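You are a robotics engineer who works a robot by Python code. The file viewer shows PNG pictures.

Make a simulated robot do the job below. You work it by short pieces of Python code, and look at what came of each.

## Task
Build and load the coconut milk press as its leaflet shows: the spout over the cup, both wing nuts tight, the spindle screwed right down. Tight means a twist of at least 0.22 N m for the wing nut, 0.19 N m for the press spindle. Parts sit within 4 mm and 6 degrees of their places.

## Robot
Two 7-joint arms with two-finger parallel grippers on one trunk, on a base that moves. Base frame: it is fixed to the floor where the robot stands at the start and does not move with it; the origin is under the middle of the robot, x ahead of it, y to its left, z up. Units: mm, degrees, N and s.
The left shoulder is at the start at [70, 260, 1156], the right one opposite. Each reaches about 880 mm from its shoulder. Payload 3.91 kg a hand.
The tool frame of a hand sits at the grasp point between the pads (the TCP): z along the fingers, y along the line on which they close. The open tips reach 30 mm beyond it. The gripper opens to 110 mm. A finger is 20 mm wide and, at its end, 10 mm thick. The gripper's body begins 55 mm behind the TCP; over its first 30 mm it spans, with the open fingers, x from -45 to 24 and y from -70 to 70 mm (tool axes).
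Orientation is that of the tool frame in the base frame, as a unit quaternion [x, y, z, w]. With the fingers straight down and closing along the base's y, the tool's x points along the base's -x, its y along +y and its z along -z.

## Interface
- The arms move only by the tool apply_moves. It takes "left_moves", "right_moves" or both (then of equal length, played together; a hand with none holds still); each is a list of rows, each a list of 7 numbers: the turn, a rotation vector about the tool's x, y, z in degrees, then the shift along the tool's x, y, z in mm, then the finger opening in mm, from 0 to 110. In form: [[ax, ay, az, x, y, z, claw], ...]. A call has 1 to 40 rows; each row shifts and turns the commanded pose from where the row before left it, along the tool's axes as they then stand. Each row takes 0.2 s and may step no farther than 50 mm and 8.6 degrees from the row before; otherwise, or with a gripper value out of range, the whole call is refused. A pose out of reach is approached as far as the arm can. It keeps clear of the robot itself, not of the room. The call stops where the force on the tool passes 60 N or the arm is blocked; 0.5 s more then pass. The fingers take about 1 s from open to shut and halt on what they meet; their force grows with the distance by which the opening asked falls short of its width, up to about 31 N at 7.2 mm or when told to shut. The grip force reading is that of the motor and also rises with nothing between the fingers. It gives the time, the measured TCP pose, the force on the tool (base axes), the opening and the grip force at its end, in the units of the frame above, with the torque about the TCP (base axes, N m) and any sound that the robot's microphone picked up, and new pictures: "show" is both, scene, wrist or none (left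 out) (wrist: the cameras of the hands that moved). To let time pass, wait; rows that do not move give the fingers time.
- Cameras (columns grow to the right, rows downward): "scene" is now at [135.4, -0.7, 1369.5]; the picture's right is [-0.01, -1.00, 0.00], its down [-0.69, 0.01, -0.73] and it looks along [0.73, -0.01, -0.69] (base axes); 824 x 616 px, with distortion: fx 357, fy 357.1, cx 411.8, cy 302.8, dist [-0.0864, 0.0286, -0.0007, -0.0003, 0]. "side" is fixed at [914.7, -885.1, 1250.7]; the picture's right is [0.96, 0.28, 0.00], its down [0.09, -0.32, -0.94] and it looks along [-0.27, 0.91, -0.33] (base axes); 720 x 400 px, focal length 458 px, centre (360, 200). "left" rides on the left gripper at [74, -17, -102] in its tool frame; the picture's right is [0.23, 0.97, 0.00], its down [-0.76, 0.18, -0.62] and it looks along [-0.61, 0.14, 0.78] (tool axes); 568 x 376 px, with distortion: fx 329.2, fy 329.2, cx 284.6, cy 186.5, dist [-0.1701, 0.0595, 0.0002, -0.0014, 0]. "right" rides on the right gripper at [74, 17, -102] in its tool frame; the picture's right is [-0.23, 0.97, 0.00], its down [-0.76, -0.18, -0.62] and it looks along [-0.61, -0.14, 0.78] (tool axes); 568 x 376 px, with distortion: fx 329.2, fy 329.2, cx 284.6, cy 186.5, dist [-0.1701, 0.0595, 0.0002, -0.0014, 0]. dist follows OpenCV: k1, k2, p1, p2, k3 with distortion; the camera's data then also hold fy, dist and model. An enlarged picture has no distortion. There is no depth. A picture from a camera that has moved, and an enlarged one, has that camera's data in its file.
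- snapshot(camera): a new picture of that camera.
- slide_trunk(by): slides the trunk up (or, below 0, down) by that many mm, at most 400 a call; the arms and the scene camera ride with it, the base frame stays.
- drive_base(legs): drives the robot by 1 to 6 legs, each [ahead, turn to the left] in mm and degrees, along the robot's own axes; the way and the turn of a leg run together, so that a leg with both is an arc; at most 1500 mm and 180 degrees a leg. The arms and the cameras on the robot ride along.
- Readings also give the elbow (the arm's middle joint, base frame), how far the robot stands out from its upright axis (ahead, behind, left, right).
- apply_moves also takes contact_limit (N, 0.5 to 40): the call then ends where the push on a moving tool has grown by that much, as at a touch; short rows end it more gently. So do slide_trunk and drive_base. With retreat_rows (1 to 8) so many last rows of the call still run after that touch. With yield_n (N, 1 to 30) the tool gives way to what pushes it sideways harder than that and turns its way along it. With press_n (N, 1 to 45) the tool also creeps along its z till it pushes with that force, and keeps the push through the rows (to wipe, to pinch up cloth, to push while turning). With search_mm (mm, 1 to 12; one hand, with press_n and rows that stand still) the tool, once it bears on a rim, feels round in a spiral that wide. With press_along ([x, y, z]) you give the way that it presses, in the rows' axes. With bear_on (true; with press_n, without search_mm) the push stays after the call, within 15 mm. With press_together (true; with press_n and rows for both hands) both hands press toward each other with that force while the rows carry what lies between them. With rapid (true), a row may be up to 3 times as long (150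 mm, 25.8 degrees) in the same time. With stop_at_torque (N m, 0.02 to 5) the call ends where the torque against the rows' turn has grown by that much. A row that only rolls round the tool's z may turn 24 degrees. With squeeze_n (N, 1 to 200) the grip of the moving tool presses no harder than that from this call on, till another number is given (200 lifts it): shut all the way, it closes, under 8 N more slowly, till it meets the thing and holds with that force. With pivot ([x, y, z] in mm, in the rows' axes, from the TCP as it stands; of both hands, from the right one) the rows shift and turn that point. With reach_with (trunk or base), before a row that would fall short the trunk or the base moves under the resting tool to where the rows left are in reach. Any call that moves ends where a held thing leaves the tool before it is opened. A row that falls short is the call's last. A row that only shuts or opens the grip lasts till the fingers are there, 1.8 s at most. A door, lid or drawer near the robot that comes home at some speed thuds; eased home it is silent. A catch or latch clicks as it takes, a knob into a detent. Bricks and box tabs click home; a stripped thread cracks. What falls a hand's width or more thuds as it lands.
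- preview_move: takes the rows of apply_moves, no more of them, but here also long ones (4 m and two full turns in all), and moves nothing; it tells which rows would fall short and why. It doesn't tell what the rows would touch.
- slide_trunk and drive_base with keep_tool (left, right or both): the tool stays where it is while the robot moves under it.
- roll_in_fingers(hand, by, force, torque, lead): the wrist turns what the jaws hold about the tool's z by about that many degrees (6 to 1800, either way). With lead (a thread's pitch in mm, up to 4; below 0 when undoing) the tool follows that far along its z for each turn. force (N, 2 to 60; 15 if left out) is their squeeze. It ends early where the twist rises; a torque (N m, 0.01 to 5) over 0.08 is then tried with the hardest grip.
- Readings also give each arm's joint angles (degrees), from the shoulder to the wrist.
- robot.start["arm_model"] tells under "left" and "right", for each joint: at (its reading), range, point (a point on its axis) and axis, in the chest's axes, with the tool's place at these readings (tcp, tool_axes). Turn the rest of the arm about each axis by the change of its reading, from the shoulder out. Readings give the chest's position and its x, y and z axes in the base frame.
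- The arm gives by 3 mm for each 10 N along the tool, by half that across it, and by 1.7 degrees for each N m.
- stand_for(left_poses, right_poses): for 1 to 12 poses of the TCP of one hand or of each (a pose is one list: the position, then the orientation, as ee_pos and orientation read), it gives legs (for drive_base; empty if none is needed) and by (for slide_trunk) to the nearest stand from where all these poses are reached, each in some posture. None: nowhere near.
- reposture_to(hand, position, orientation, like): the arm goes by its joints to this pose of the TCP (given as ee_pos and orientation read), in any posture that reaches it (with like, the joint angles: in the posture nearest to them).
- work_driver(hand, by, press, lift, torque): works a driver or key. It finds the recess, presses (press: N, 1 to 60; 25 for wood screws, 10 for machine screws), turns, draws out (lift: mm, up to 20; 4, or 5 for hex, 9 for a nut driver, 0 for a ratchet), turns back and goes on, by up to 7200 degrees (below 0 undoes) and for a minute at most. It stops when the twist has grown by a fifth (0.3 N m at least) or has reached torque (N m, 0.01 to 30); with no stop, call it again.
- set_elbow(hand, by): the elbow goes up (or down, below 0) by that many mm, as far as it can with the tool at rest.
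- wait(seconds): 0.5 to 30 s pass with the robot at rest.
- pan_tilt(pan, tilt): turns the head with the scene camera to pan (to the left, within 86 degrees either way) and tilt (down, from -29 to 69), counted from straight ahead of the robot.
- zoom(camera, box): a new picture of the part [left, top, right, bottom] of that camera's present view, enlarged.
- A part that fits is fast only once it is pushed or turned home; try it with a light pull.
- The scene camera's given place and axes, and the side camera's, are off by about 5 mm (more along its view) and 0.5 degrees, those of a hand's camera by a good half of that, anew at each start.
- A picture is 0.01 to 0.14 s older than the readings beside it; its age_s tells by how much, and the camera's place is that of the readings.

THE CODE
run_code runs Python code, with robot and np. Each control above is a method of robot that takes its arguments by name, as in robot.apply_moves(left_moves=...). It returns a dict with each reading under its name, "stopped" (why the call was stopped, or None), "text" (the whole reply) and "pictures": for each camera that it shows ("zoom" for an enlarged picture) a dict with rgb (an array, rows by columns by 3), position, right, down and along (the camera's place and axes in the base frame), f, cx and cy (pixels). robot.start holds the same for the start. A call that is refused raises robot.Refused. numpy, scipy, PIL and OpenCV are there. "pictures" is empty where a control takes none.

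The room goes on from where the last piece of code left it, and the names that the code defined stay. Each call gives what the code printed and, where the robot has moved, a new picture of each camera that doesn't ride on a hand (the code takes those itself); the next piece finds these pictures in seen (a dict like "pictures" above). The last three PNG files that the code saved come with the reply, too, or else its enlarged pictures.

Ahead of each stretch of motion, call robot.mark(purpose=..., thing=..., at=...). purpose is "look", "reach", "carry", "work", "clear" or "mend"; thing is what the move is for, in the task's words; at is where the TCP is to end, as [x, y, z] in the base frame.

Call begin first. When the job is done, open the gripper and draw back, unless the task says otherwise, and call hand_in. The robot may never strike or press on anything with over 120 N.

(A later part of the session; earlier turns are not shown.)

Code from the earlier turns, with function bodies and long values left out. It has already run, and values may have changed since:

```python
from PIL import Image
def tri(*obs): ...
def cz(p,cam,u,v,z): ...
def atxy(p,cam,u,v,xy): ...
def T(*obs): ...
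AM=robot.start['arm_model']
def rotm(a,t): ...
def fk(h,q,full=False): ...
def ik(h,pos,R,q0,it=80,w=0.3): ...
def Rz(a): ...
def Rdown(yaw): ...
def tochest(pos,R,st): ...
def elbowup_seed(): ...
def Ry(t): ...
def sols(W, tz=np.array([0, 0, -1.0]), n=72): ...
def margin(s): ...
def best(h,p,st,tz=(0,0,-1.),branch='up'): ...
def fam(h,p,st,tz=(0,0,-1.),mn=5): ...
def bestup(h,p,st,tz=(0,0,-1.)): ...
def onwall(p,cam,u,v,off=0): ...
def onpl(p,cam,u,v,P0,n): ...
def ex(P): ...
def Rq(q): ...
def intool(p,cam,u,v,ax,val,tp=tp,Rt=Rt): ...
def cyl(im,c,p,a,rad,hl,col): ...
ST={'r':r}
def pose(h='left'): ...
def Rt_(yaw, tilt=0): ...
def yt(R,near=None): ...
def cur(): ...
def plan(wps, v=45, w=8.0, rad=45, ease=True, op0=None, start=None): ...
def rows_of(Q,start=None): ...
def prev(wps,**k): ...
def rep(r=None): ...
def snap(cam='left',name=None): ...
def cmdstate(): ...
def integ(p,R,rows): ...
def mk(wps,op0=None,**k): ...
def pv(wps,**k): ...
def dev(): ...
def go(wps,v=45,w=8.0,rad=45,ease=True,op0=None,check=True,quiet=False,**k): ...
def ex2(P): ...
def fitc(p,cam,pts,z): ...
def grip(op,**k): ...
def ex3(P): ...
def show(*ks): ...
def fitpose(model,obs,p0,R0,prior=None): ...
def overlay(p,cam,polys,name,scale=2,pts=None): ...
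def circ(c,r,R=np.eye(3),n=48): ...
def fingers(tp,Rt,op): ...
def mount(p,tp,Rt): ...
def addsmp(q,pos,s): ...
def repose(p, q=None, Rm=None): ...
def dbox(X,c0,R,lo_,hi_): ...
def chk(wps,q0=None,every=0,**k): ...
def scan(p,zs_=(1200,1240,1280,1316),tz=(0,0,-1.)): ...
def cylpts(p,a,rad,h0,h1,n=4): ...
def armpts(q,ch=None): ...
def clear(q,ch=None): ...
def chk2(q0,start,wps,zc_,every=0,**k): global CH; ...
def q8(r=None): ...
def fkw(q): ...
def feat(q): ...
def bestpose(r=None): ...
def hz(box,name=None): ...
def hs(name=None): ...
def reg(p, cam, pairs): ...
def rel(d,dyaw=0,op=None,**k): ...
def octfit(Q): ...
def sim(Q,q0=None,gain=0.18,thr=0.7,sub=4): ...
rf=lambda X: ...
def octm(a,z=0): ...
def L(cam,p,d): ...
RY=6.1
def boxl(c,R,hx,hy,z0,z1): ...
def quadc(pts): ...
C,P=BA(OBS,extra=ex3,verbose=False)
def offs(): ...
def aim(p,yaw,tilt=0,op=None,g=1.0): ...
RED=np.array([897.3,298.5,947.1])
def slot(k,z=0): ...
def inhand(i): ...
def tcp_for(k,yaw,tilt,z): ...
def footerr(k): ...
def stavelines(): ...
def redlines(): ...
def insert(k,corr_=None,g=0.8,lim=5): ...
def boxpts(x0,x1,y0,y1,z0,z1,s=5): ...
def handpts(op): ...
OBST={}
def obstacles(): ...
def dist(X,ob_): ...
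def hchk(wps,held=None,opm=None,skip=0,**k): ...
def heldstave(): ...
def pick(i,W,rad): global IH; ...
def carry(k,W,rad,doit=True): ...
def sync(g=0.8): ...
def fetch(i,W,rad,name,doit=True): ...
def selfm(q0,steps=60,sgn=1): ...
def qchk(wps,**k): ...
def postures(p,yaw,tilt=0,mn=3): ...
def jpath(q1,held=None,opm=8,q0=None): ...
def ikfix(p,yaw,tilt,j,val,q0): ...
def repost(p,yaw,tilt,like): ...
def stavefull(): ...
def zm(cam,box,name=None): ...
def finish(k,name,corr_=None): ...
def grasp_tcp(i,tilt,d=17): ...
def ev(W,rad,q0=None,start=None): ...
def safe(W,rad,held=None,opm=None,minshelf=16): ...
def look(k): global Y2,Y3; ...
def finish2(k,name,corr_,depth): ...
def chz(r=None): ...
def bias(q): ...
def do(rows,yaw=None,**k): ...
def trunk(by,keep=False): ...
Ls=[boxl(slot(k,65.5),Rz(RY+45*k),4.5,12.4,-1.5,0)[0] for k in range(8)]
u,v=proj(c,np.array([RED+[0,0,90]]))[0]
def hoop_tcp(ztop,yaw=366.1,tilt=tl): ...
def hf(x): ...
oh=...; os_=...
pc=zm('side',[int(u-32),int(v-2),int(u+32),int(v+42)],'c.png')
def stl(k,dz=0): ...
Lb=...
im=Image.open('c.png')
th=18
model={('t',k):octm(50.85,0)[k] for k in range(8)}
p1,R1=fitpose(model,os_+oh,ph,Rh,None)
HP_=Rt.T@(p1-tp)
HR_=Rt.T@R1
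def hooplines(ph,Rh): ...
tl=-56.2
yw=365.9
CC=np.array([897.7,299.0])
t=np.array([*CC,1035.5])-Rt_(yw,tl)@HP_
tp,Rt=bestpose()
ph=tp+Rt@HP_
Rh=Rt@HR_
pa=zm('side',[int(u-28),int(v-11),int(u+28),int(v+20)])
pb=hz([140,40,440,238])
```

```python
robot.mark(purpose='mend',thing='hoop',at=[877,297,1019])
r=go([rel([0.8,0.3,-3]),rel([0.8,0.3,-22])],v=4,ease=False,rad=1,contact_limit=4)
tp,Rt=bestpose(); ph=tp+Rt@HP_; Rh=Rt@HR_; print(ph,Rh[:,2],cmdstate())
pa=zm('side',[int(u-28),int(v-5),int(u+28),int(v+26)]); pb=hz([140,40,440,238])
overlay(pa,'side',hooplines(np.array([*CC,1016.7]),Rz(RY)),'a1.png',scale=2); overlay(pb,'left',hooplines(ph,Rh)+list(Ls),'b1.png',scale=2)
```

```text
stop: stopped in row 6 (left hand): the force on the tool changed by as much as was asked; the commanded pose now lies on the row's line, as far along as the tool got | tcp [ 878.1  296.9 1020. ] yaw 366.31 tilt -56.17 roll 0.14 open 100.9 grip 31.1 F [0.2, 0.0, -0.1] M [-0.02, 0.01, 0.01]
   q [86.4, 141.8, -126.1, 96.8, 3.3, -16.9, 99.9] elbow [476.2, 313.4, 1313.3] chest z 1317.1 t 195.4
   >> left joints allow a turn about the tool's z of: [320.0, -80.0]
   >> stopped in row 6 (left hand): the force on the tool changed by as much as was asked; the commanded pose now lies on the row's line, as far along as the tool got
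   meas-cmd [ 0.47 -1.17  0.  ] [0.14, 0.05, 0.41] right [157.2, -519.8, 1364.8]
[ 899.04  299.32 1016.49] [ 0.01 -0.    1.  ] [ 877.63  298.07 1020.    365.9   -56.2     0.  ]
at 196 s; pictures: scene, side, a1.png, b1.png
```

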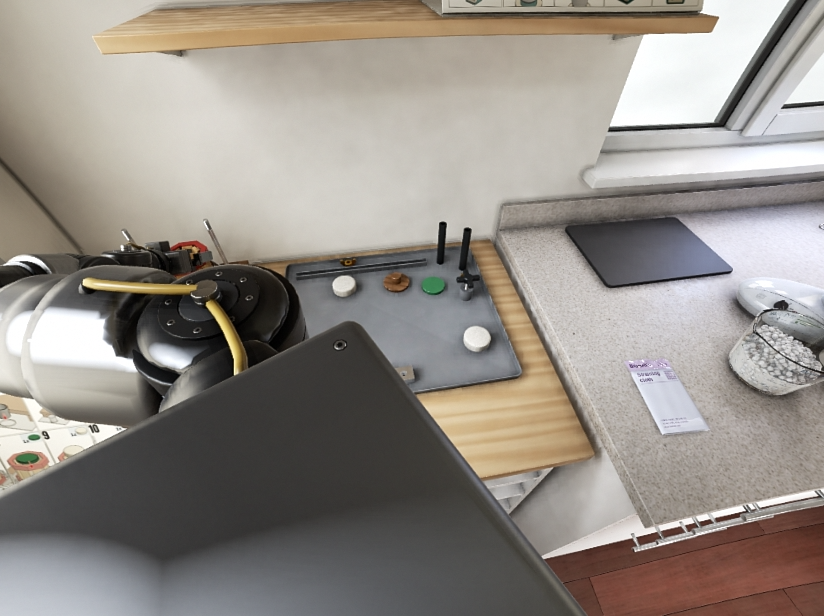

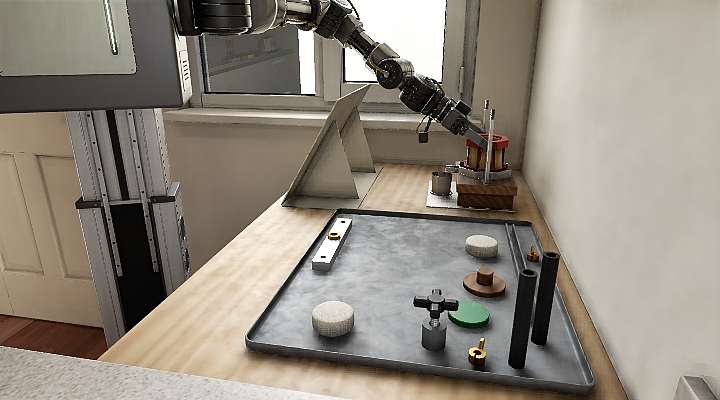

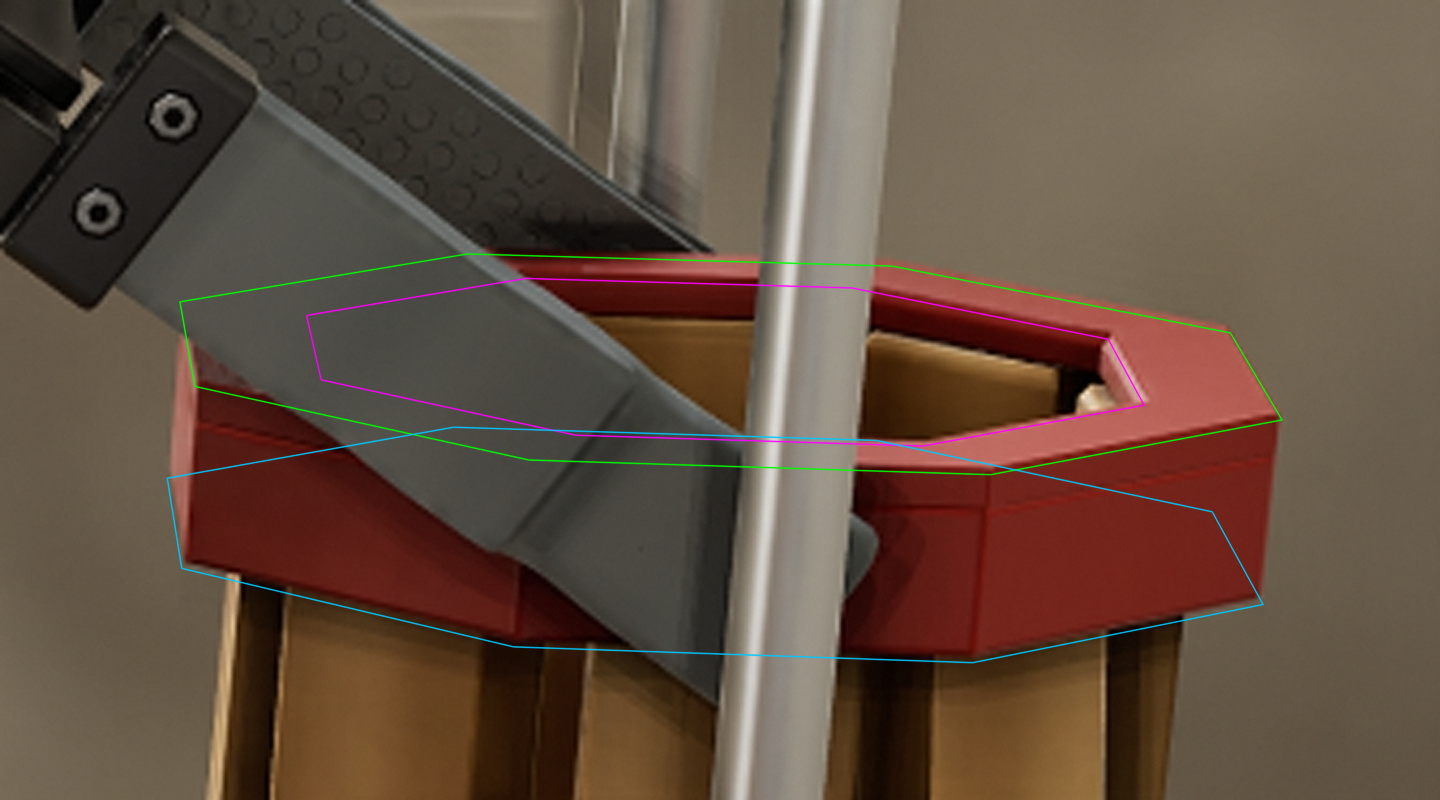

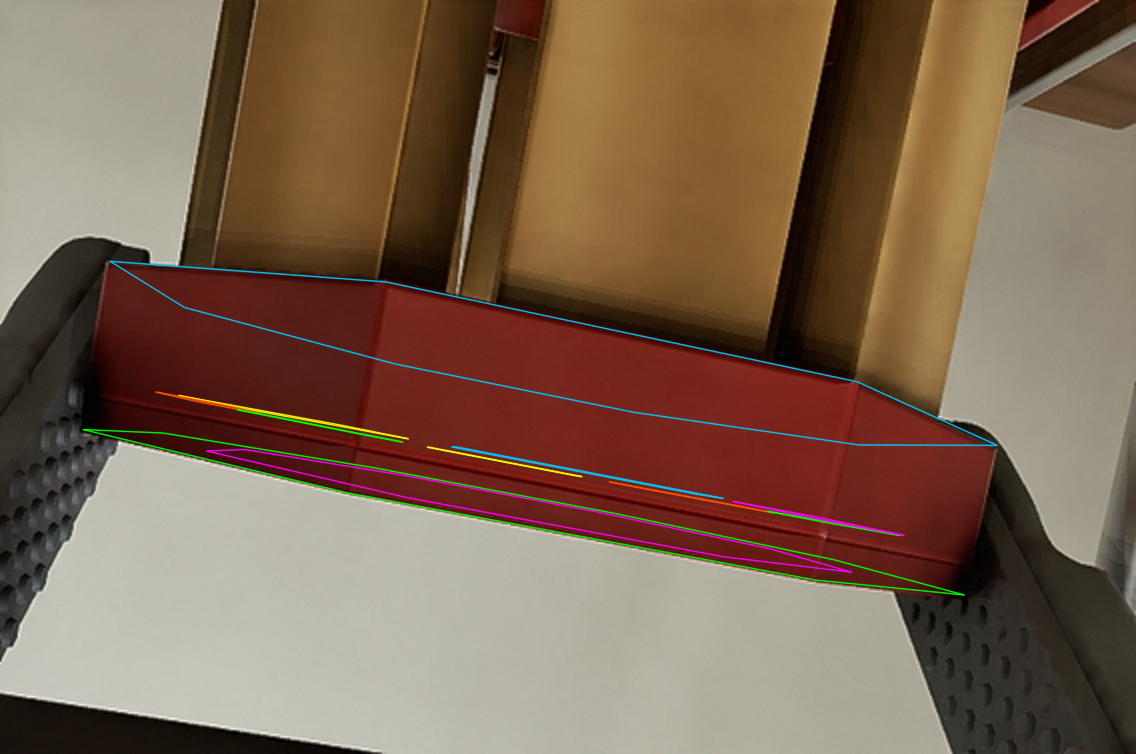

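```python
robot.mark(purpose='clear',thing='hoop',at=[852,295,1062])
OBST['hoop']=('cyl',RED,55,1017)
grip(110)
d=Rz(RY)@np.array([-25,0,42.])
W=[rel(d,op=110)]
print(ev(W,10),pv(W))
go(W,v=20)
pa=zm('side',[int(u-36),int(v-5),int(u+36),int(v+40)])
overlay(pa,'side',hooplines(np.array([*CC,1016.7]),Rz(RY)),'a1.png',scale=2); hs('h0.png');
```

```text
stop: None | tcp [ 877.4  297.5 1019.1] yaw 366.31 tilt -56.17 roll 0.14 open 110.0 grip 0.1 F [0.1, 1.2, 0.3] M [-0.01, 0.0, 0.0]
   q [86.4, 141.9, -126.2, 96.9, 3.4, -16.9, 99.8] elbow [477.0, 311.9, 1315.5] chest z 1317.1 t 196.1
   >> left joints allow a turn about the tool's z of: [320.0, -80.0]
{'n': 2, 'err': np.float64(0.1), 'shelf': 240, 'leaf': 66, 'j1': (78, 82), 'j5': 3, 'q4': 100, 'end': [78, 146, -122, 104, 4, -17, 103]} 2 rows: every row is in reach
stop: None | tcp [ 852.5  294.4 1062.5] yaw 366.31 tilt -56.17 roll 0.14 open 110.0 grip 0.0 F [-0.1, -0.2, -0.8] M [-0.01, 0.01, 0.0]
   q [72.7, 142.4, -125.8, 104.3, 10.8, -18.4, 106.8] elbow [472.7, 305.7, 1386.6] chest z 1317.6 t 197.4
   >> left joints allow a turn about the tool's z of: [310.0, -70.0]
   meas-cmd [-0.27 -1.01  0.5 ] [0.14, 0.05, 0.41] right [156.4, -519.5, 1364.2]
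at 197 s; pictures: scene, side, a1.png, h0.png
```

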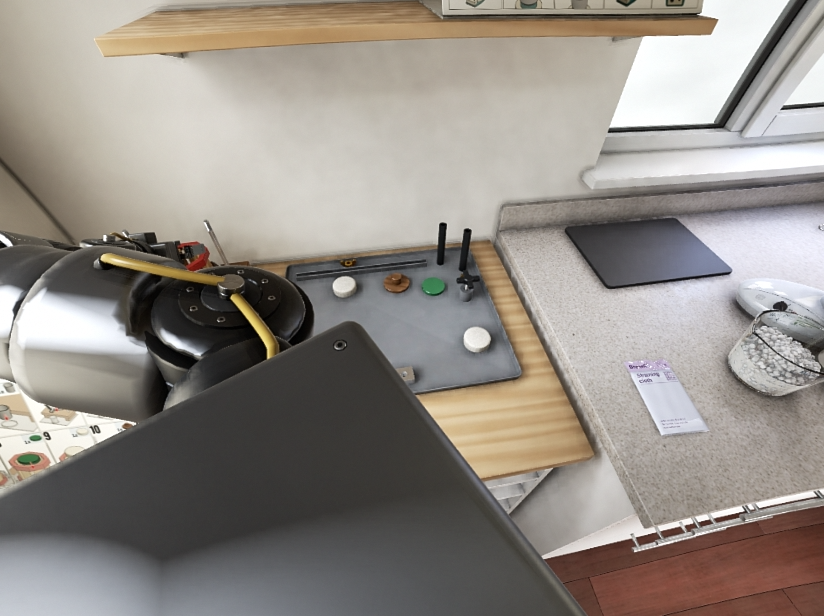

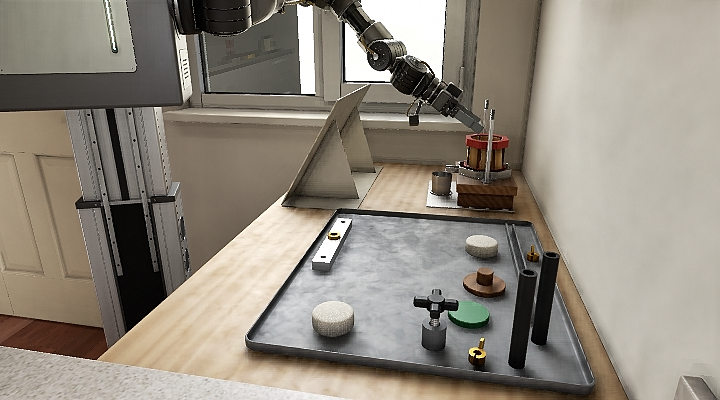

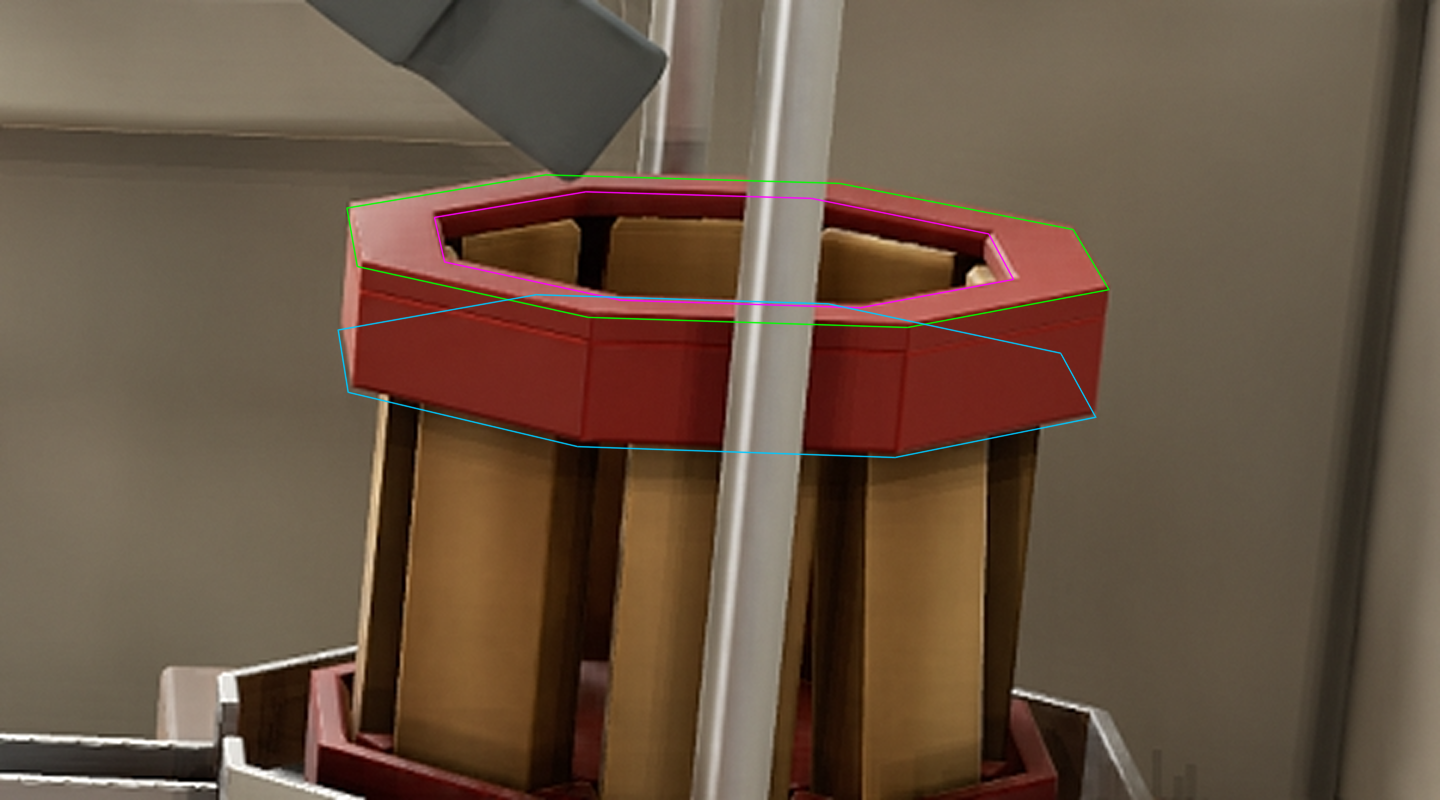

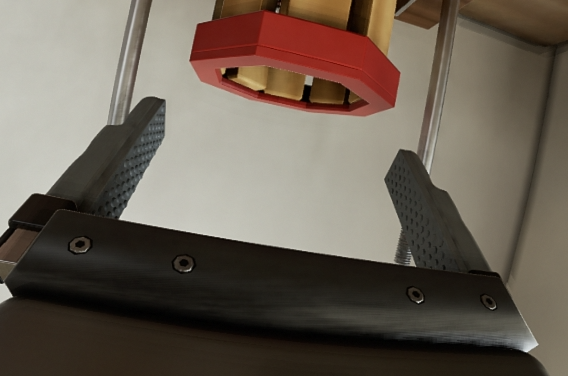

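```python
print({k:np.round(v,1).tolist() for k,v in P.items()})
for W in ([[800,265,1050,335,-35,90],[785,140,990,280,-20,76],[880,-50,975,276,0,76],[910.4,-52.2,945,276,0,76]],
          [[800,270,1050,345,-30,90],[785,140,990,300,-20,76],[880,-50,975,276,0,76],[910.4,-52.2,945,276,0,76]],
          [[790,260,1040,340,-25,90],[775,140,985,290,-15,76],[880,-50,975,276,0,76],[910.4,-52.2,945,276,0,76]]):
    print(safe(W,[40,70,30]))
    qs=chk(W,rad=[40,70,30],every=2)
pS=zm('side',[430,220,590,309],'a.png'); pC=zm('scene',[300,235,460,355],'b.png')
```

```text
{'barC1': [632.8, 1.9, 881.3], 'barC2': [656.3, -206.3, 881.2], 'barHL': [619.3, -19.3, 881.3], 'barHR': [638.2, -188.3, 881.4], 'barNut': [629.4, -103.9, 890.2], 'blkBR': [978.1, 197.4, 924.6], 'blkFL': [816.4, 399.3, 924.6], 'blkFR': [839.3, 180.8, 924.6], 'cake1': [910.4, -52.2, 885.9], 'cupTop': [793.2, -315.2, 915.1], 'earL': [739.5, -87.7, 867.6], 'earR': [734.2, -258.2, 867.6], 'folTop': [921.1, -187.1, 893.6], 'green': [902.4, -281.7, 871.9], 'hoopC': [846.3, 44.6, 882.3], 'leafTR': [570.6, 98.5, 1123.4], 'plFL': [746.0, 393.1, 865.0], 'plFR': [769.9, 174.0, 865.0], 'rd0': [945.8, 324.1, 947.0], 'rd3': [844.1, 314.5, 947.1], 'rd4': [848.6, 273.0, 946.6], 'rd5': [882.2, 245.6, 947.7], 'rd6': [924.1, 250.8, 948.1], 'rd7': [950.5, 282.8, 947.5], 'redC': [711.5, 8.3, 881.6], 'ro0': [751.2, 46.9, 881.3], 'ro1': [711.3, 63.4, 881.3], 'ro2': [673.0, 47.9, 881.0], 'ro3': [656.1, 8.5, 881.5], 'ro4': [672.5, -30.6, 881.2], 'ro5': [711.0, -46.5, 881.7], 'ro6': [750.2, -30.9, 881.2], 'ro7': [766.9, 8.0, 880.9], 'rodF': [888.5, 383.6, 1100.6], 'rodFfoot': [888.5, 383.7, 924.9], 'rodN': [906.8, 214.4, 1100.5], 'rodNfoot': [906.8, 214.3, 925.4], 's0': [965.7, 62.2, 942.4], 's1': [969.5, 16.0, 943.0], 's2': [973.8, -28.6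, 942.7], 'spin': [861.4, -359.6, 933.2], 'stave0': [965.1, 61.2, 945.1], 'stave7': [991.0, -252.0, 945.3], 'tipA': [820.6, -285.3, 966.6], 'tipB': [831.7, -301.2, 966.5], 'trC1': [672.5, -196.8, 883.1], 'trC2': [674.2, -144.4, 883.1], 'trC3': [712.5, -107.8, 883.0], 'trC4': [764.6, -110.3, 883.1], 'trC5': [801.2, -149.2, 883.2], 'trC6': [799.5, -200.3, 883.1], 'trC7': [761.4, -237.2, 883.1], 'trC8': [709.0, -235.8, 883.2], 'tube1': [998.9, -312.9, 993.0], 'tube2': [968.2, -371.0, 993.0]}
{'n': 18, 'err': np.float64(0.2), 'shelf': 29, 'leaf': 78, 'j1': (8, 70), 'j5': -73, 'q4': 77, 'end': [13, 85, -30, 78, -73, -1, 55]} 18 rows: every row is in reach
   hand: {'hoop': 0.5, 'st3': 14.6, 'st4': 9.2, 'st5': 11.2, 'rodN': 20.6, 'rodF': 18.4}
True
{'shelf': (29, 15), 'bracket': (93, 13), 'leaflet': (78, 0), 'wall': (94, 17)} end q [ 13.  85. -30.  78. -73.  -1.  55.] maxerr 0.2
0 [ 847.  292. 1061.  362.  -54.] [  70.  142. -126.  103.   11.  -13.  107.] {'shelf': 239, 'bracket': 258, 'leaflet': 78, 'wall': 248}
2 [ 824.  279. 1055.  349.  -45.] [  63.  141. -127.  102.   11.    2.  104.] {'shelf': 232, 'bracket': 252, 'leaflet': 97, 'wall': 252}
4 [ 806.  261. 1048.  336.  -37.] [  56.  137. -127.  100.   11.   13.   98.] {'shelf': 211, 'bracket': 241, 'leaflet': 113, 'wall': 249}
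6 [ 796.  233. 1034.  321.  -31.] [  50.  133. -126.   99.   12.   20.   90.] {'shelf': 180, 'bracket': 221, 'leaflet': 126, 'wall': 241}
8 [ 792.  198. 1018.  306.  -27.] [  44.  127. -123.  100.   12.   23.   80.] {'shelf': 142, 'bracket': 188, 'leaflet': 137, 'wall': 231}
10 [ 792.  155. 1001.  290.  -22.] [  34.  122. -114.  102.    8.   23.   71.] {'shelf': 98, 'bracket': 144, 'leaflet': 156, 'wall': 219}
12 [813.  84. 986. 279. -14.] [ 22. 117. -91. 105.  -8.  17.  67.] {'shelf': 59, 'bracket': 101, 'leaflet': 189, 'wall': 190}
14 [853.   4. 979. 277.  -6.] [ 13. 108. -62. 101. -35.  11.  71.] {'shelf': 40, 'bracket': 94, 'leaflet': 193, 'wall': 157}
16 [898. -51. 958. 276.   0.] [ 10.  90. -31.  84. -69.   2.  60.] {'shelf': 67, 'bracket': 103, 'leaflet': 148, 'wall': 110}
{'n': 17, 'err': np.float64(0.2), 'shelf': 32, 'leaf': 81, 'j1': (15, 69), 'j5': -71, 'q4': 78, 'end': [19, 86, -36, 78, -72, 0, 56]} 17 rows: every row is in reach
   hand: {'hoop': 2.4, 'st3': 18.1, 'st4': 12.9, 'st5': 18.7, 'rodN': 20.6, 'rodF': 18.4}
True
{'shelf': (32, 14), 'bracket': (94, 14), 'leaflet': (81, 0), 'wall': (95, 16)} end q [ 19.  86. -36.  78. -72.  -0.  56.] maxerr 0.2
0 [ 846.  292. 1060.  363.  -53.] [  70.  142. -126.  104.   10.  -14.  108.] {'shelf': 236, 'bracket': 255, 'leaflet': 81, 'wall': 247}
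2 [ 822.  280. 1055.  354.  -41.] [  60.  140. -124.  103.    6.   -1.  109.] {'shelf': 215, 'bracket': 239, 'leaflet': 108, 'wall': 248}
4 [ 803.  259. 1045.  342.  -31.] [  52.  136. -123.  103.    5.    9.  105.] {'shelf': 187, 'bracket': 223, 'leaflet': 121, 'wall': 246}
6 [ 794.  220. 1027.  328.  -26.] [  47.  132. -121.  104.    6.   13.   97.] {'shelf': 162, 'bracket': 201, 'leaflet': 127, 'wall': 242}
8 [ 791.  175. 1007.  313.  -23.] [  41.  126. -117.  106.    5.   14.   87.] {'shelf': 127, 'bracket': 173, 'leaflet': 135, 'wall': 235}
10 [801. 116. 990. 298. -17.] [  32.  120. -104.  107.   -3.   13.   80.] {'shelf': 84, 'bracket': 129, 'leaflet': 159, 'wall': 216}
12 [835.  40. 982. 287.  -9.] [ 22. 113. -78. 105. -24.  11.  78.] {'shelf': 51, 'bracket': 96, 'leaflet': 196, 'wall': 176}
14 [875. -37. 975. 278.  -1.] [ 15.  99. -46.  94. -58.   7.  69.] {'shelf': 32, 'bracket': 94, 'leaflet': 174, 'wall': 137}
16 [910. -52. 945. 276.   0.] [ 19.  86. -36.  78. -72.  -0.  56.] {'shelf': 87, 'bracket': 117, 'leaflet': 139, 'wall': 95}
{'n': 18, 'err': np.float64(0.2), 'shelf': 31, 'leaf': 81, 'j1': (12, 69), 'j5': -72, 'q4': 78, 'end': [16, 86, -34, 78, -72, 0, 55]} 18 rows: every row is in reach
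   hand: {'hoop': 3.5, 'st3': 15.3, 'st4': 13.1, 'rodN': 20.6, 'rodF': 18.4}
True
{'shelf': (31, 15), 'bracket': (95, 15), 'leaflet': (81, 0), 'wall': (95, 17)} end q [ 16.  86. -34.  78. -72.  -0.  55.] maxerr 0.2
0 [ 846.  292. 1060.  363.  -53.] [  70.  142. -126.  104.   10.  -14.  108.] {'shelf': 236, 'bracket': 255, 'leaflet': 81, 'wall': 248}
2 [ 822.  278. 1051.  353.  -41.] [  60.  139. -125.  103.    7.   -1.  109.] {'shelf': 216, 'bracket': 241, 'leaflet': 107, 'wall': 248}
4 [ 800.  260. 1041.  342.  -30.] [  51.  136. -123.  103.    4.    9.  105.] {'shelf': 186, 'bracket': 223, 'leaflet': 121, 'wall': 247}
6 [ 787.  232. 1027.  328.  -23.] [  45.  131. -121.  103.    4.   14.   97.] {'shelf': 157, 'bracket': 196, 'leaflet': 130, 'wall': 243}
8 [ 782.  195. 1010.  313.  -20.] [  39.  127. -118.  105.    4.   16.   87.] {'shelf': 127, 'bracket': 172, 'leaflet': 136, 'wall': 239}
10 [783. 150. 994. 298. -16.] [  32.  122. -109.  107.    0.   15.   78.] {'shelf': 93, 'bracket': 140, 'leaflet': 148, 'wall': 229}
12 [809.  78. 982. 285. -10.] [ 23. 116. -88. 107. -15.  12.  74.] {'shelf': 59, 'bracket': 103, 'leaflet': 181, 'wall': 198}
14 [851.   2. 978. 280.  -4.] [ 16. 107. -61. 101. -40.  10.  74.] {'shelf': 40, 'bracket': 95, 'leaflet': 190, 'wall': 159}
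16 [898. -51. 957. 276.   0.] [ 14.  90. -35.  84. -69.   2.  60.] {'shelf': 67, 'bracket': 103, 'leaflet': 148, 'wall': 110}
at 197 s; pictures: scene, side, a.png, b.png
```

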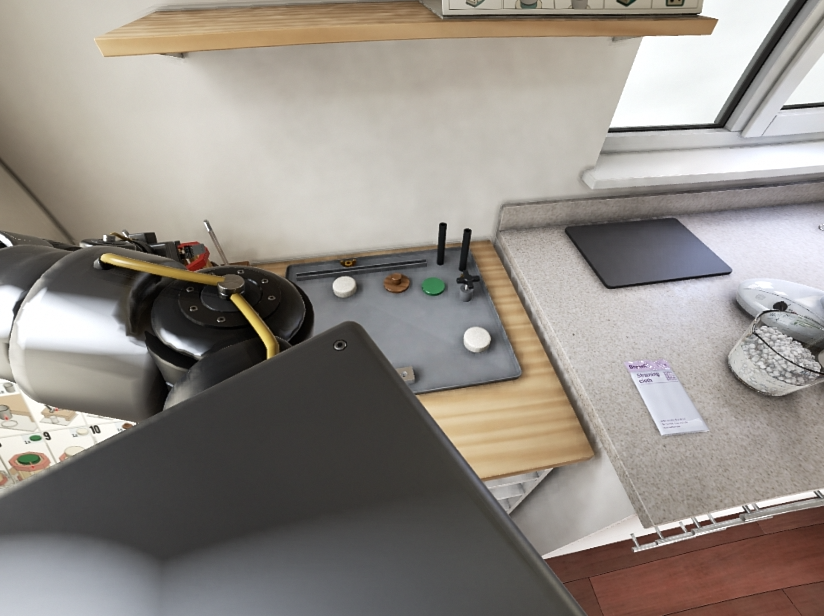

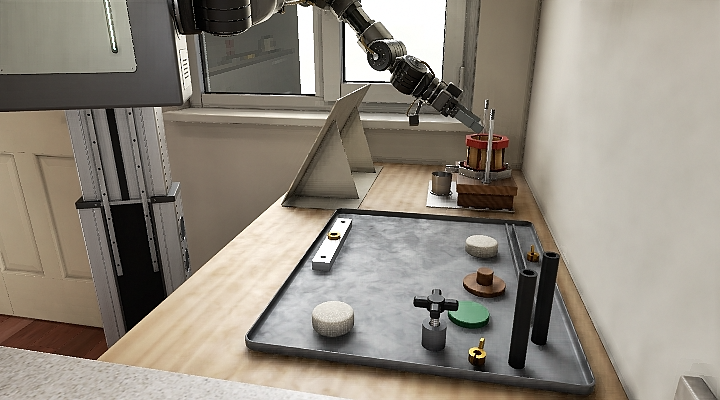

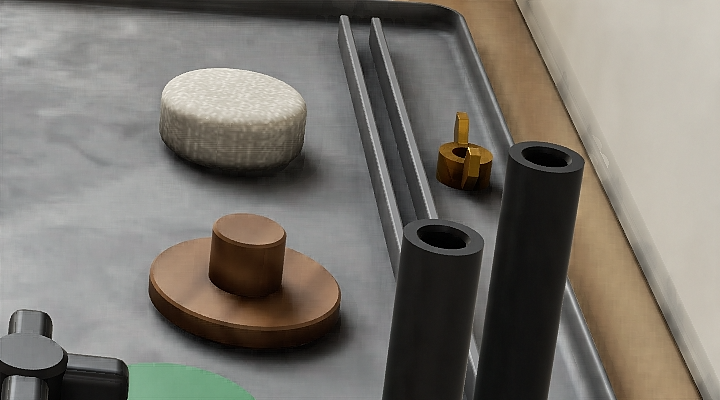

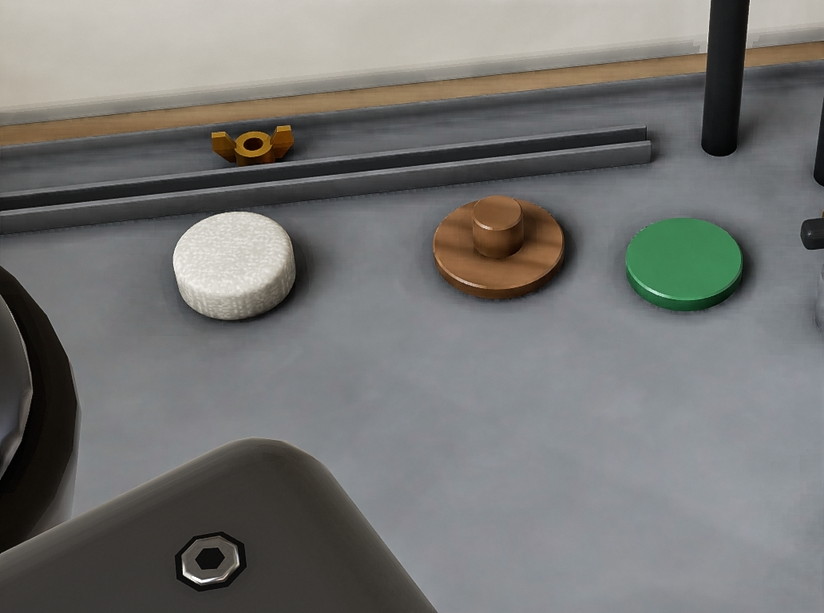

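```python
print(AM['left']['range'])
c1=[910.4,-52.2]
def rt(W,rad,Wb,radb):
    e=ev(W,rad); print('out',e); hchk(W,rad=rad)
    Q=plan(W,rad=rad,start=cmdstate()); q=sim(Q)[-1]
    e=ev(Wb,radb,q0=q,start=W[-1]); print('back',e)
back=[[910,-52,945,276,0,0],[785,140,990,276,-20,0],[800,280,1075,276,-10,0],[897,298,1075,276,0,0]]
for W in ([[790,275,1058,345,-35,90],[770,140,970,290,-15,76],[870,-40,950,276,0,76],[*c1,909,276,0,76]],
          [[790,275,1058,345,-45,90],[770,140,970,290,-40,76],[870,-40,950,276,-10,76],[*c1,909,276,0,76]],
          [[790,275,1058,320,-45,90],[770,140,970,276,-40,76],[870,-40,950,276,-10,76],[*c1,909,276,0,76]],
          [[790,275,1058,366,-30,90],[770,140,970,366,-10,76],[870,-40,950,366,0,76],[*c1,909,366,0,76]]):
    b=[list(w) for w in back]
    if W[-1][3]>300:
        for w in b: w[3]=366; w[4]=0
    rt(W,[40,70,30],b,[20,70,40])
```

```text
[[-66.0, 170.0], [-23.0, 147.0], [-147.0, 147.0], [2.0, 144.0], [-84.0, 84.0], [-115.0, 115.0], [-172.0, 172.0]]
out {'n': 18, 'err': np.float64(0.2), 'shelf': 34, 'leaf': 79, 'j1': (20, 69), 'j5': -66, 'q4': 75, 'end': [26, 84, -49, 75, -66, 0, 55]}
   hand: {'hoop': 11.6, 'st4': 22.4, 'rodN': 20.6, 'rodF': 18.4}
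back {'n': 13, 'err': np.float64(0.2), 'shelf': 19, 'leaf': 140, 'j1': (15, 30), 'j5': -68, 'q4': 64, 'end': [16, 115, -102, 65, -7, 49, 56]}
out {'n': 17, 'err': np.float64(0.2), 'shelf': 45, 'leaf': 66, 'j1': (34, 70), 'j5': -63, 'q4': 75, 'end': [39, 85, -65, 76, -64, 2, 56]}
   hand: {'hoop': 11.9, 'st4': 21.3, 'st5': 24.6, 'rodN': 20.6, 'rodF': 18.4}
back {'n': 13, 'err': np.float64(0.2), 'shelf': 23, 'leaf': 143, 'j1': (21, 41), 'j5': -66, 'q4': 63, 'end': [22, 115, -100, 64, -20, 48, 47]}
out {'n': 18, 'err': np.float64(0.2), 'shelf': 42, 'leaf': 72, 'j1': (30, 71), 'j5': -64, 'q4': 75, 'end': [35, 84, -61, 76, -64, 2, 56]}
   hand: {'hoop': 4.6, 'st3': 17.6, 'st4': 14.8, 'st5': 18.8, 'rodN': 20.6, 'rodF': 18.4}
back {'n': 13, 'err': np.float64(0.2), 'shelf': 22, 'leaf': 142, 'j1': (20, 38), 'j5': -67, 'q4': 63, 'end': [20, 115, -101, 64, -16, 49, 49]}
out {'n': 14, 'err': np.float64(0.2), 'shelf': 45, 'leaf': 86, 'j1': (39, 68), 'j5': -63, 'q4': 75, 'end': [43, 85, -70, 76, -63, 3, 147]}
   hand: {'hoop': 20.3, 'rodN': 20.6, 'rodF': 18.4}
back {'n': 13, 'err': np.float64(0.2), 'shelf': 28, 'leaf': 144, 'j1': (32, 45), 'j5': -66, 'q4': 59, 'end': [33, 114, -96, 60, -40, 45, 122]}
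at 197 s; pictures: none, as the robot has not moved
```

```python
import time
Wout=[[790,275,1058,366,-38,90],[770,140,970,366,-22,76],[870,-40,950,366,0,76],[*c1,909,366,0,76]]
print(ev(Wout,[40,70,30])); qo=sim(plan(Wout,rad=[40,70,30],start=cmdstate()))[-1]
t0=time.time()
for x,tlt,yw_ in [(785,0,366),(785,-20,366),(785,20,366),(750,0,366),(750,-20,366),(785,-20,320),(785,20,320),(750,20,366)]:
    b=[[905,-50,940,366,0,0],[x,140,970,yw_,tlt,0],[790,285,1072,366,tlt/2,0],[897,298,1072,366,0,0]]
    print(x,tlt,yw_,ev(b,[20,70,40],q0=qo,start=Wout[-1]))
print(time.time()-t0)
```

```text
{'n': 13, 'err': np.float64(0.2), 'shelf': 48, 'leaf': 79, 'j1': (44, 68), 'j5': -62, 'q4': 76, 'end': [48, 85, -75, 76, -62, 3, 147]}
785 0 366 {'n': 13, 'err': np.float64(0.2), 'shelf': 28, 'leaf': 145, 'j1': (33, 49), 'j5': -65, 'q4': 59, 'end': [33, 114, -97, 60, -40, 45, 122]}
785 -20 366 {'n': 13, 'err': np.float64(0.2), 'shelf': 25, 'leaf': 119, 'j1': (28, 49), 'j5': -65, 'q4': 61, 'end': [28, 114, -98, 62, -31, 47, 129]}
785 20 366 {'n': 13, 'err': np.float64(0.2), 'shelf': 30, 'leaf': 145, 'j1': (37, 49), 'j5': -65, 'q4': 57, 'end': [37, 113, -96, 58, -47, 43, 117]}
750 0 366 {'n': 14, 'err': np.float64(0.2), 'shelf': 28, 'leaf': 145, 'j1': (32, 49), 'j5': -65, 'q4': 59, 'end': [33, 114, -97, 60, -39, 45, 123]}
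750 -20 366 {'n': 14, 'err': np.float64(0.2), 'shelf': 25, 'leaf': 89, 'j1': (27, 49), 'j5': -65, 'q4': 61, 'end': [27, 114, -99, 62, -29, 47, 130]}
785 -20 320 {'n': 15, 'err': np.float64(0.2), 'shelf': 25, 'leaf': 129, 'j1': (27, 49), 'j5': -65, 'q4': 62, 'end': [27, 114, -99, 62, -29, 47, 130]}
785 20 320 {'n': 15, 'err': np.float64(0.1), 'shelf': 32, 'leaf': 145, 'j1': (38, 49), 'j5': -65, 'q4': 55, 'end': [42, 112, -95, 55, -53, 41, 112]}
750 20 366 {'n': 14, 'err': np.float64(0.2), 'shelf': 30, 'leaf': 145, 'j1': (36, 49), 'j5': -65, 'q4': 58, 'end': [36, 113, -96, 58, -45, 44, 118]}
1.9992969036102295
at 197 s; pictures: none, as the robot has not moved
```

```python
robot.mark(purpose='reach',thing='pulp cake',at=[910.4,-52.2,907])
W=[[790,275,1058,366,-38,90],[770,140,970,366,-22,76],[885,-45,950,366,0,76],[*c1,935,366,0,76],[*c1,912,366,0,76]]
rad=[40,70,25,10]
if safe(W,rad):
    go(W,rad=rad); print(offs(),bestpose()[0],{k:int(x) for k,x in clear(ST['r']['left_joint angles']).items()})
    h=hs(); overlay(h,'left',[circ(np.array([*c1,885.9]),29.5),circ(np.array([*c1,863]),29.5)],'h1.png',scale=2)
    pS=zm('side',[440,205,530,275]); tp,Rt=bestpose(); overlay(pS,'side',fingers(tp,Rt,76)+[circ(np.array([*c1,885.9]),29.5)],'a1.png',scale=2)
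```

```text
{'n': 13, 'err': np.float64(0.0), 'shelf': 48, 'leaf': 79, 'j1': (44, 68), 'j5': -65, 'q4': 76, 'end': [48, 85, -75, 76, -63, 3, 147]} 13 rows: every row is in reach
   hand: {'hoop': 20.4, 'rodN': 20.6, 'rodF': 18.4}
stop: None | tcp [911.1 -52.9 910.3] yaw 366.07 tilt 0.12 roll -0.11 open 76.1 grip 0.1 F [0.8, -1.1, 0.2] M [0.0, -0.02, -0.04]
   q [41.5, 85.1, -67.3, 76.1, -64.2, 2.5, 146.6] elbow [750.1, 83.9, 1277.1] chest z 1314.7 t 200.5
   >> left joints allow a turn about the tool's z of: [320.0, -20.0]
   meas-cmd [ 0.7 -0.7 -1.7] [-0.12, 0.11, 0.07] right [156.4, -519.8, 1364.5]
[ 0.09 -0.13 -1.33] [910.49 -52.33 910.67] {'shelf': 90, 'bracket': 125, 'leaflet': 137, 'wall': 97}
at 201 s; pictures: scene, side, h1.png, a1.png
```

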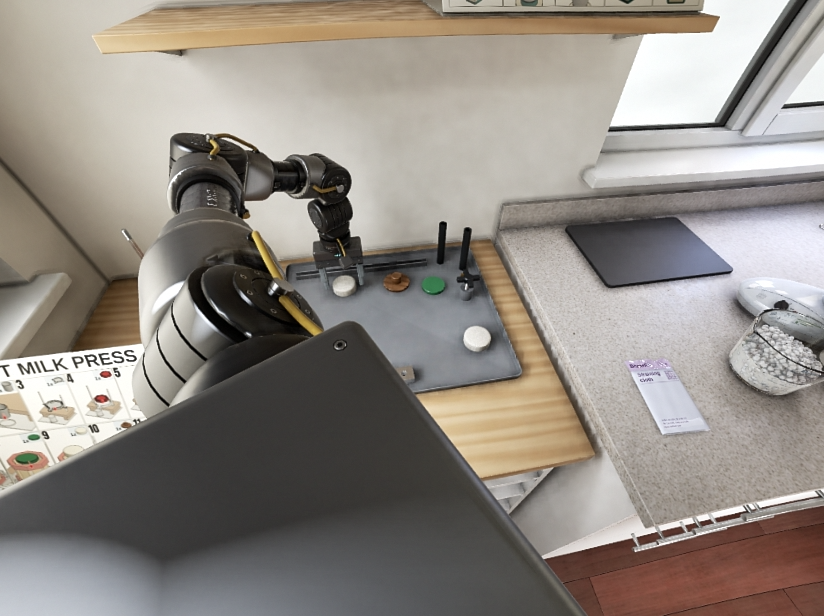

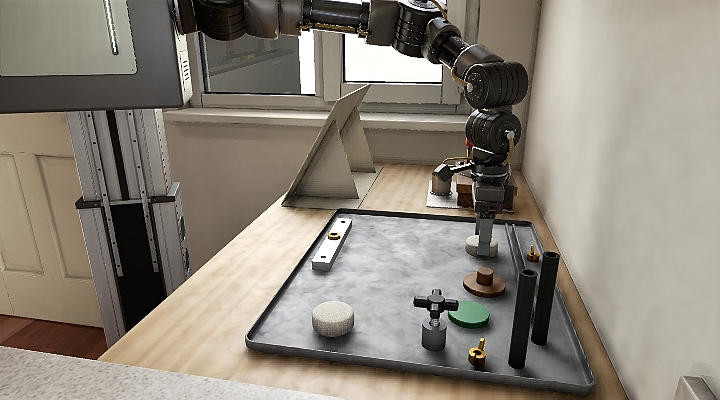

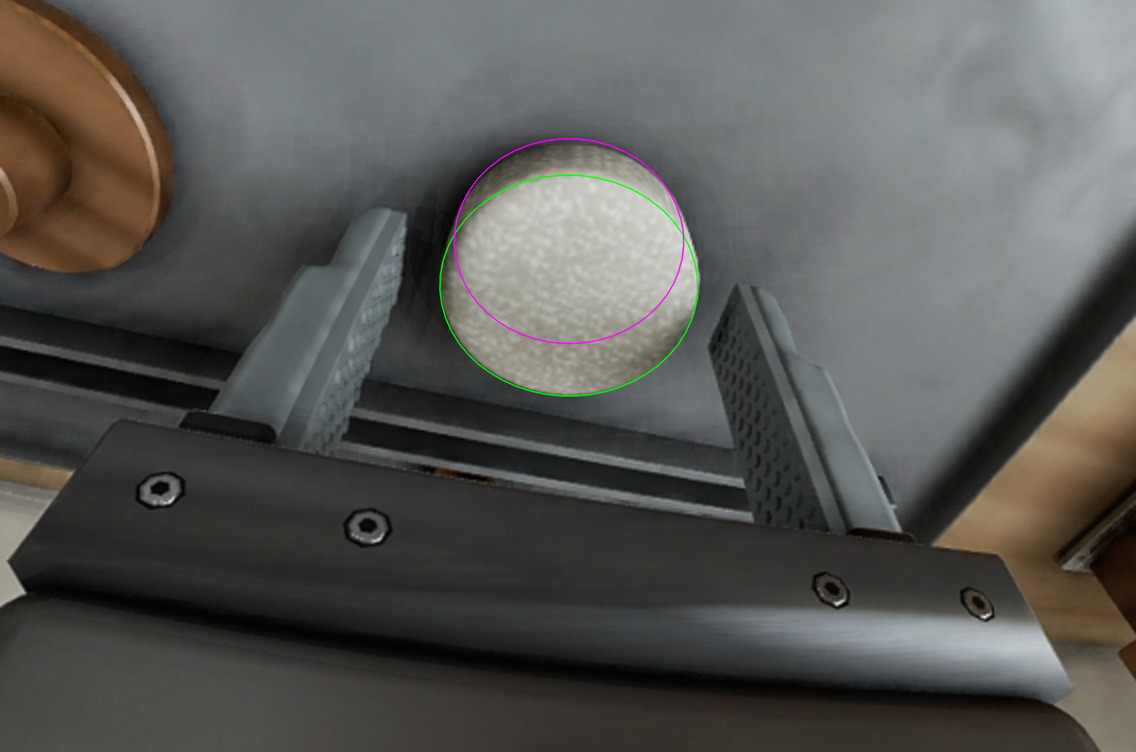

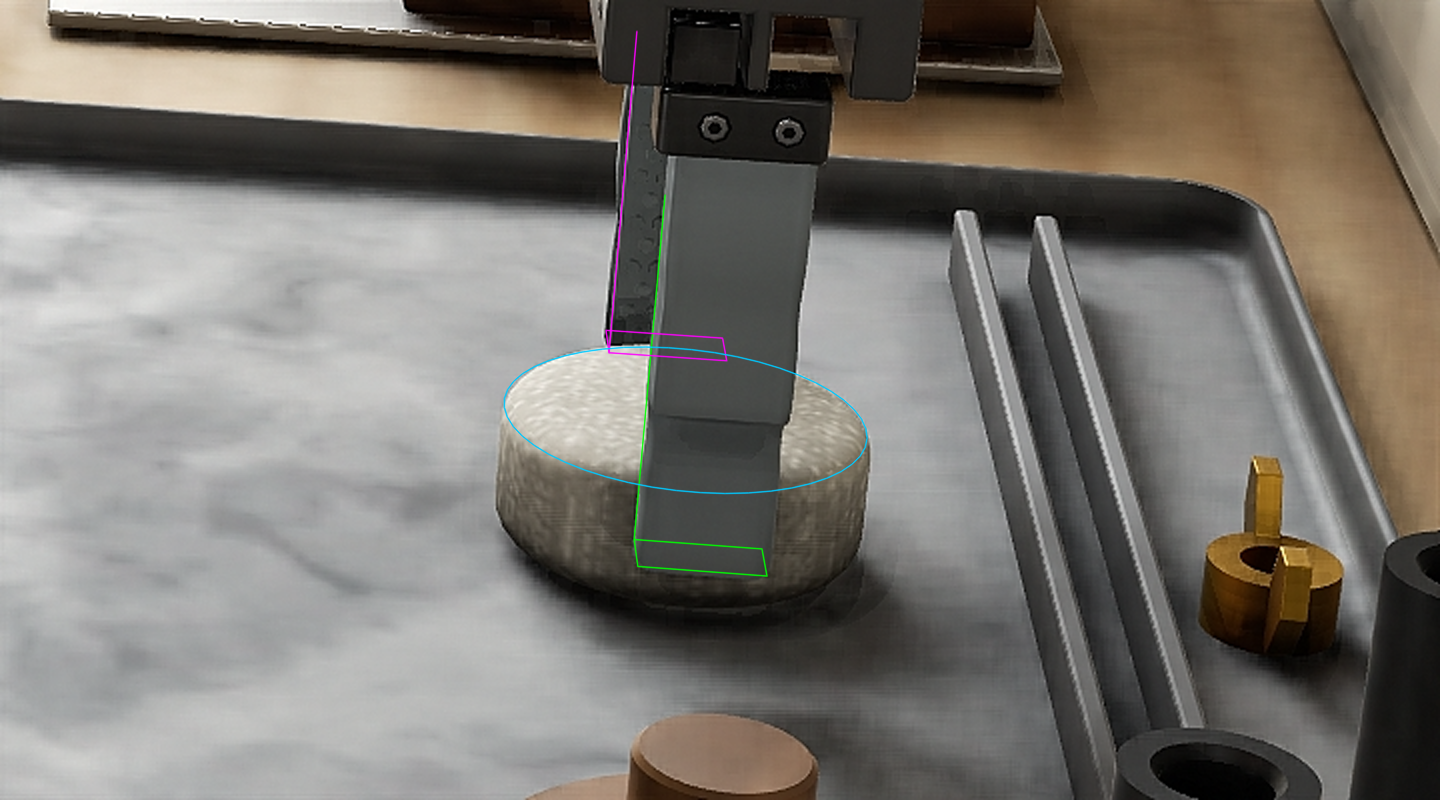

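```python
robot.mark(purpose='reach',thing='pulp cake',at=[910.4,-52.2,907])
r=do([[0,0,0,0,0,4.0,68]]); 
grip(0,squeeze_n=12); print(bestpose()[0])
h=hz([180,30,400,220]); overlay(h,'left',[circ(np.array([*c1,885.9]),29.5),circ(np.array([*c1,863]),29.5)],'h1.png',scale=2)
pS=zm('side',[440,205,530,275]); tp,Rt=bestpose(); overlay(pS,'side',fingers(tp,Rt,59)+[circ(np.array([*c1,885.9]),29.5)],'a1.png',scale=2)
```

```text
stop: None | tcp [911.  -53.9 908.1] yaw 366.07 tilt 0.12 roll -0.11 open 58.3 grip 12.1 F [0.0, 0.0, 1.8] M [-0.03, 0.01, 0.0]
   q [41.3, 84.7, -67.4, 75.7, -63.9, 2.4, 146.5] elbow [747.3, 83.2, 1276.9] chest z 1314.7 t 202.4
   >> left joints allow a turn about the tool's z of: [320.0, -20.0]
[910.65 -53.08 907.36]
at 202 s; pictures: scene, side, h1.png, a1.png
```

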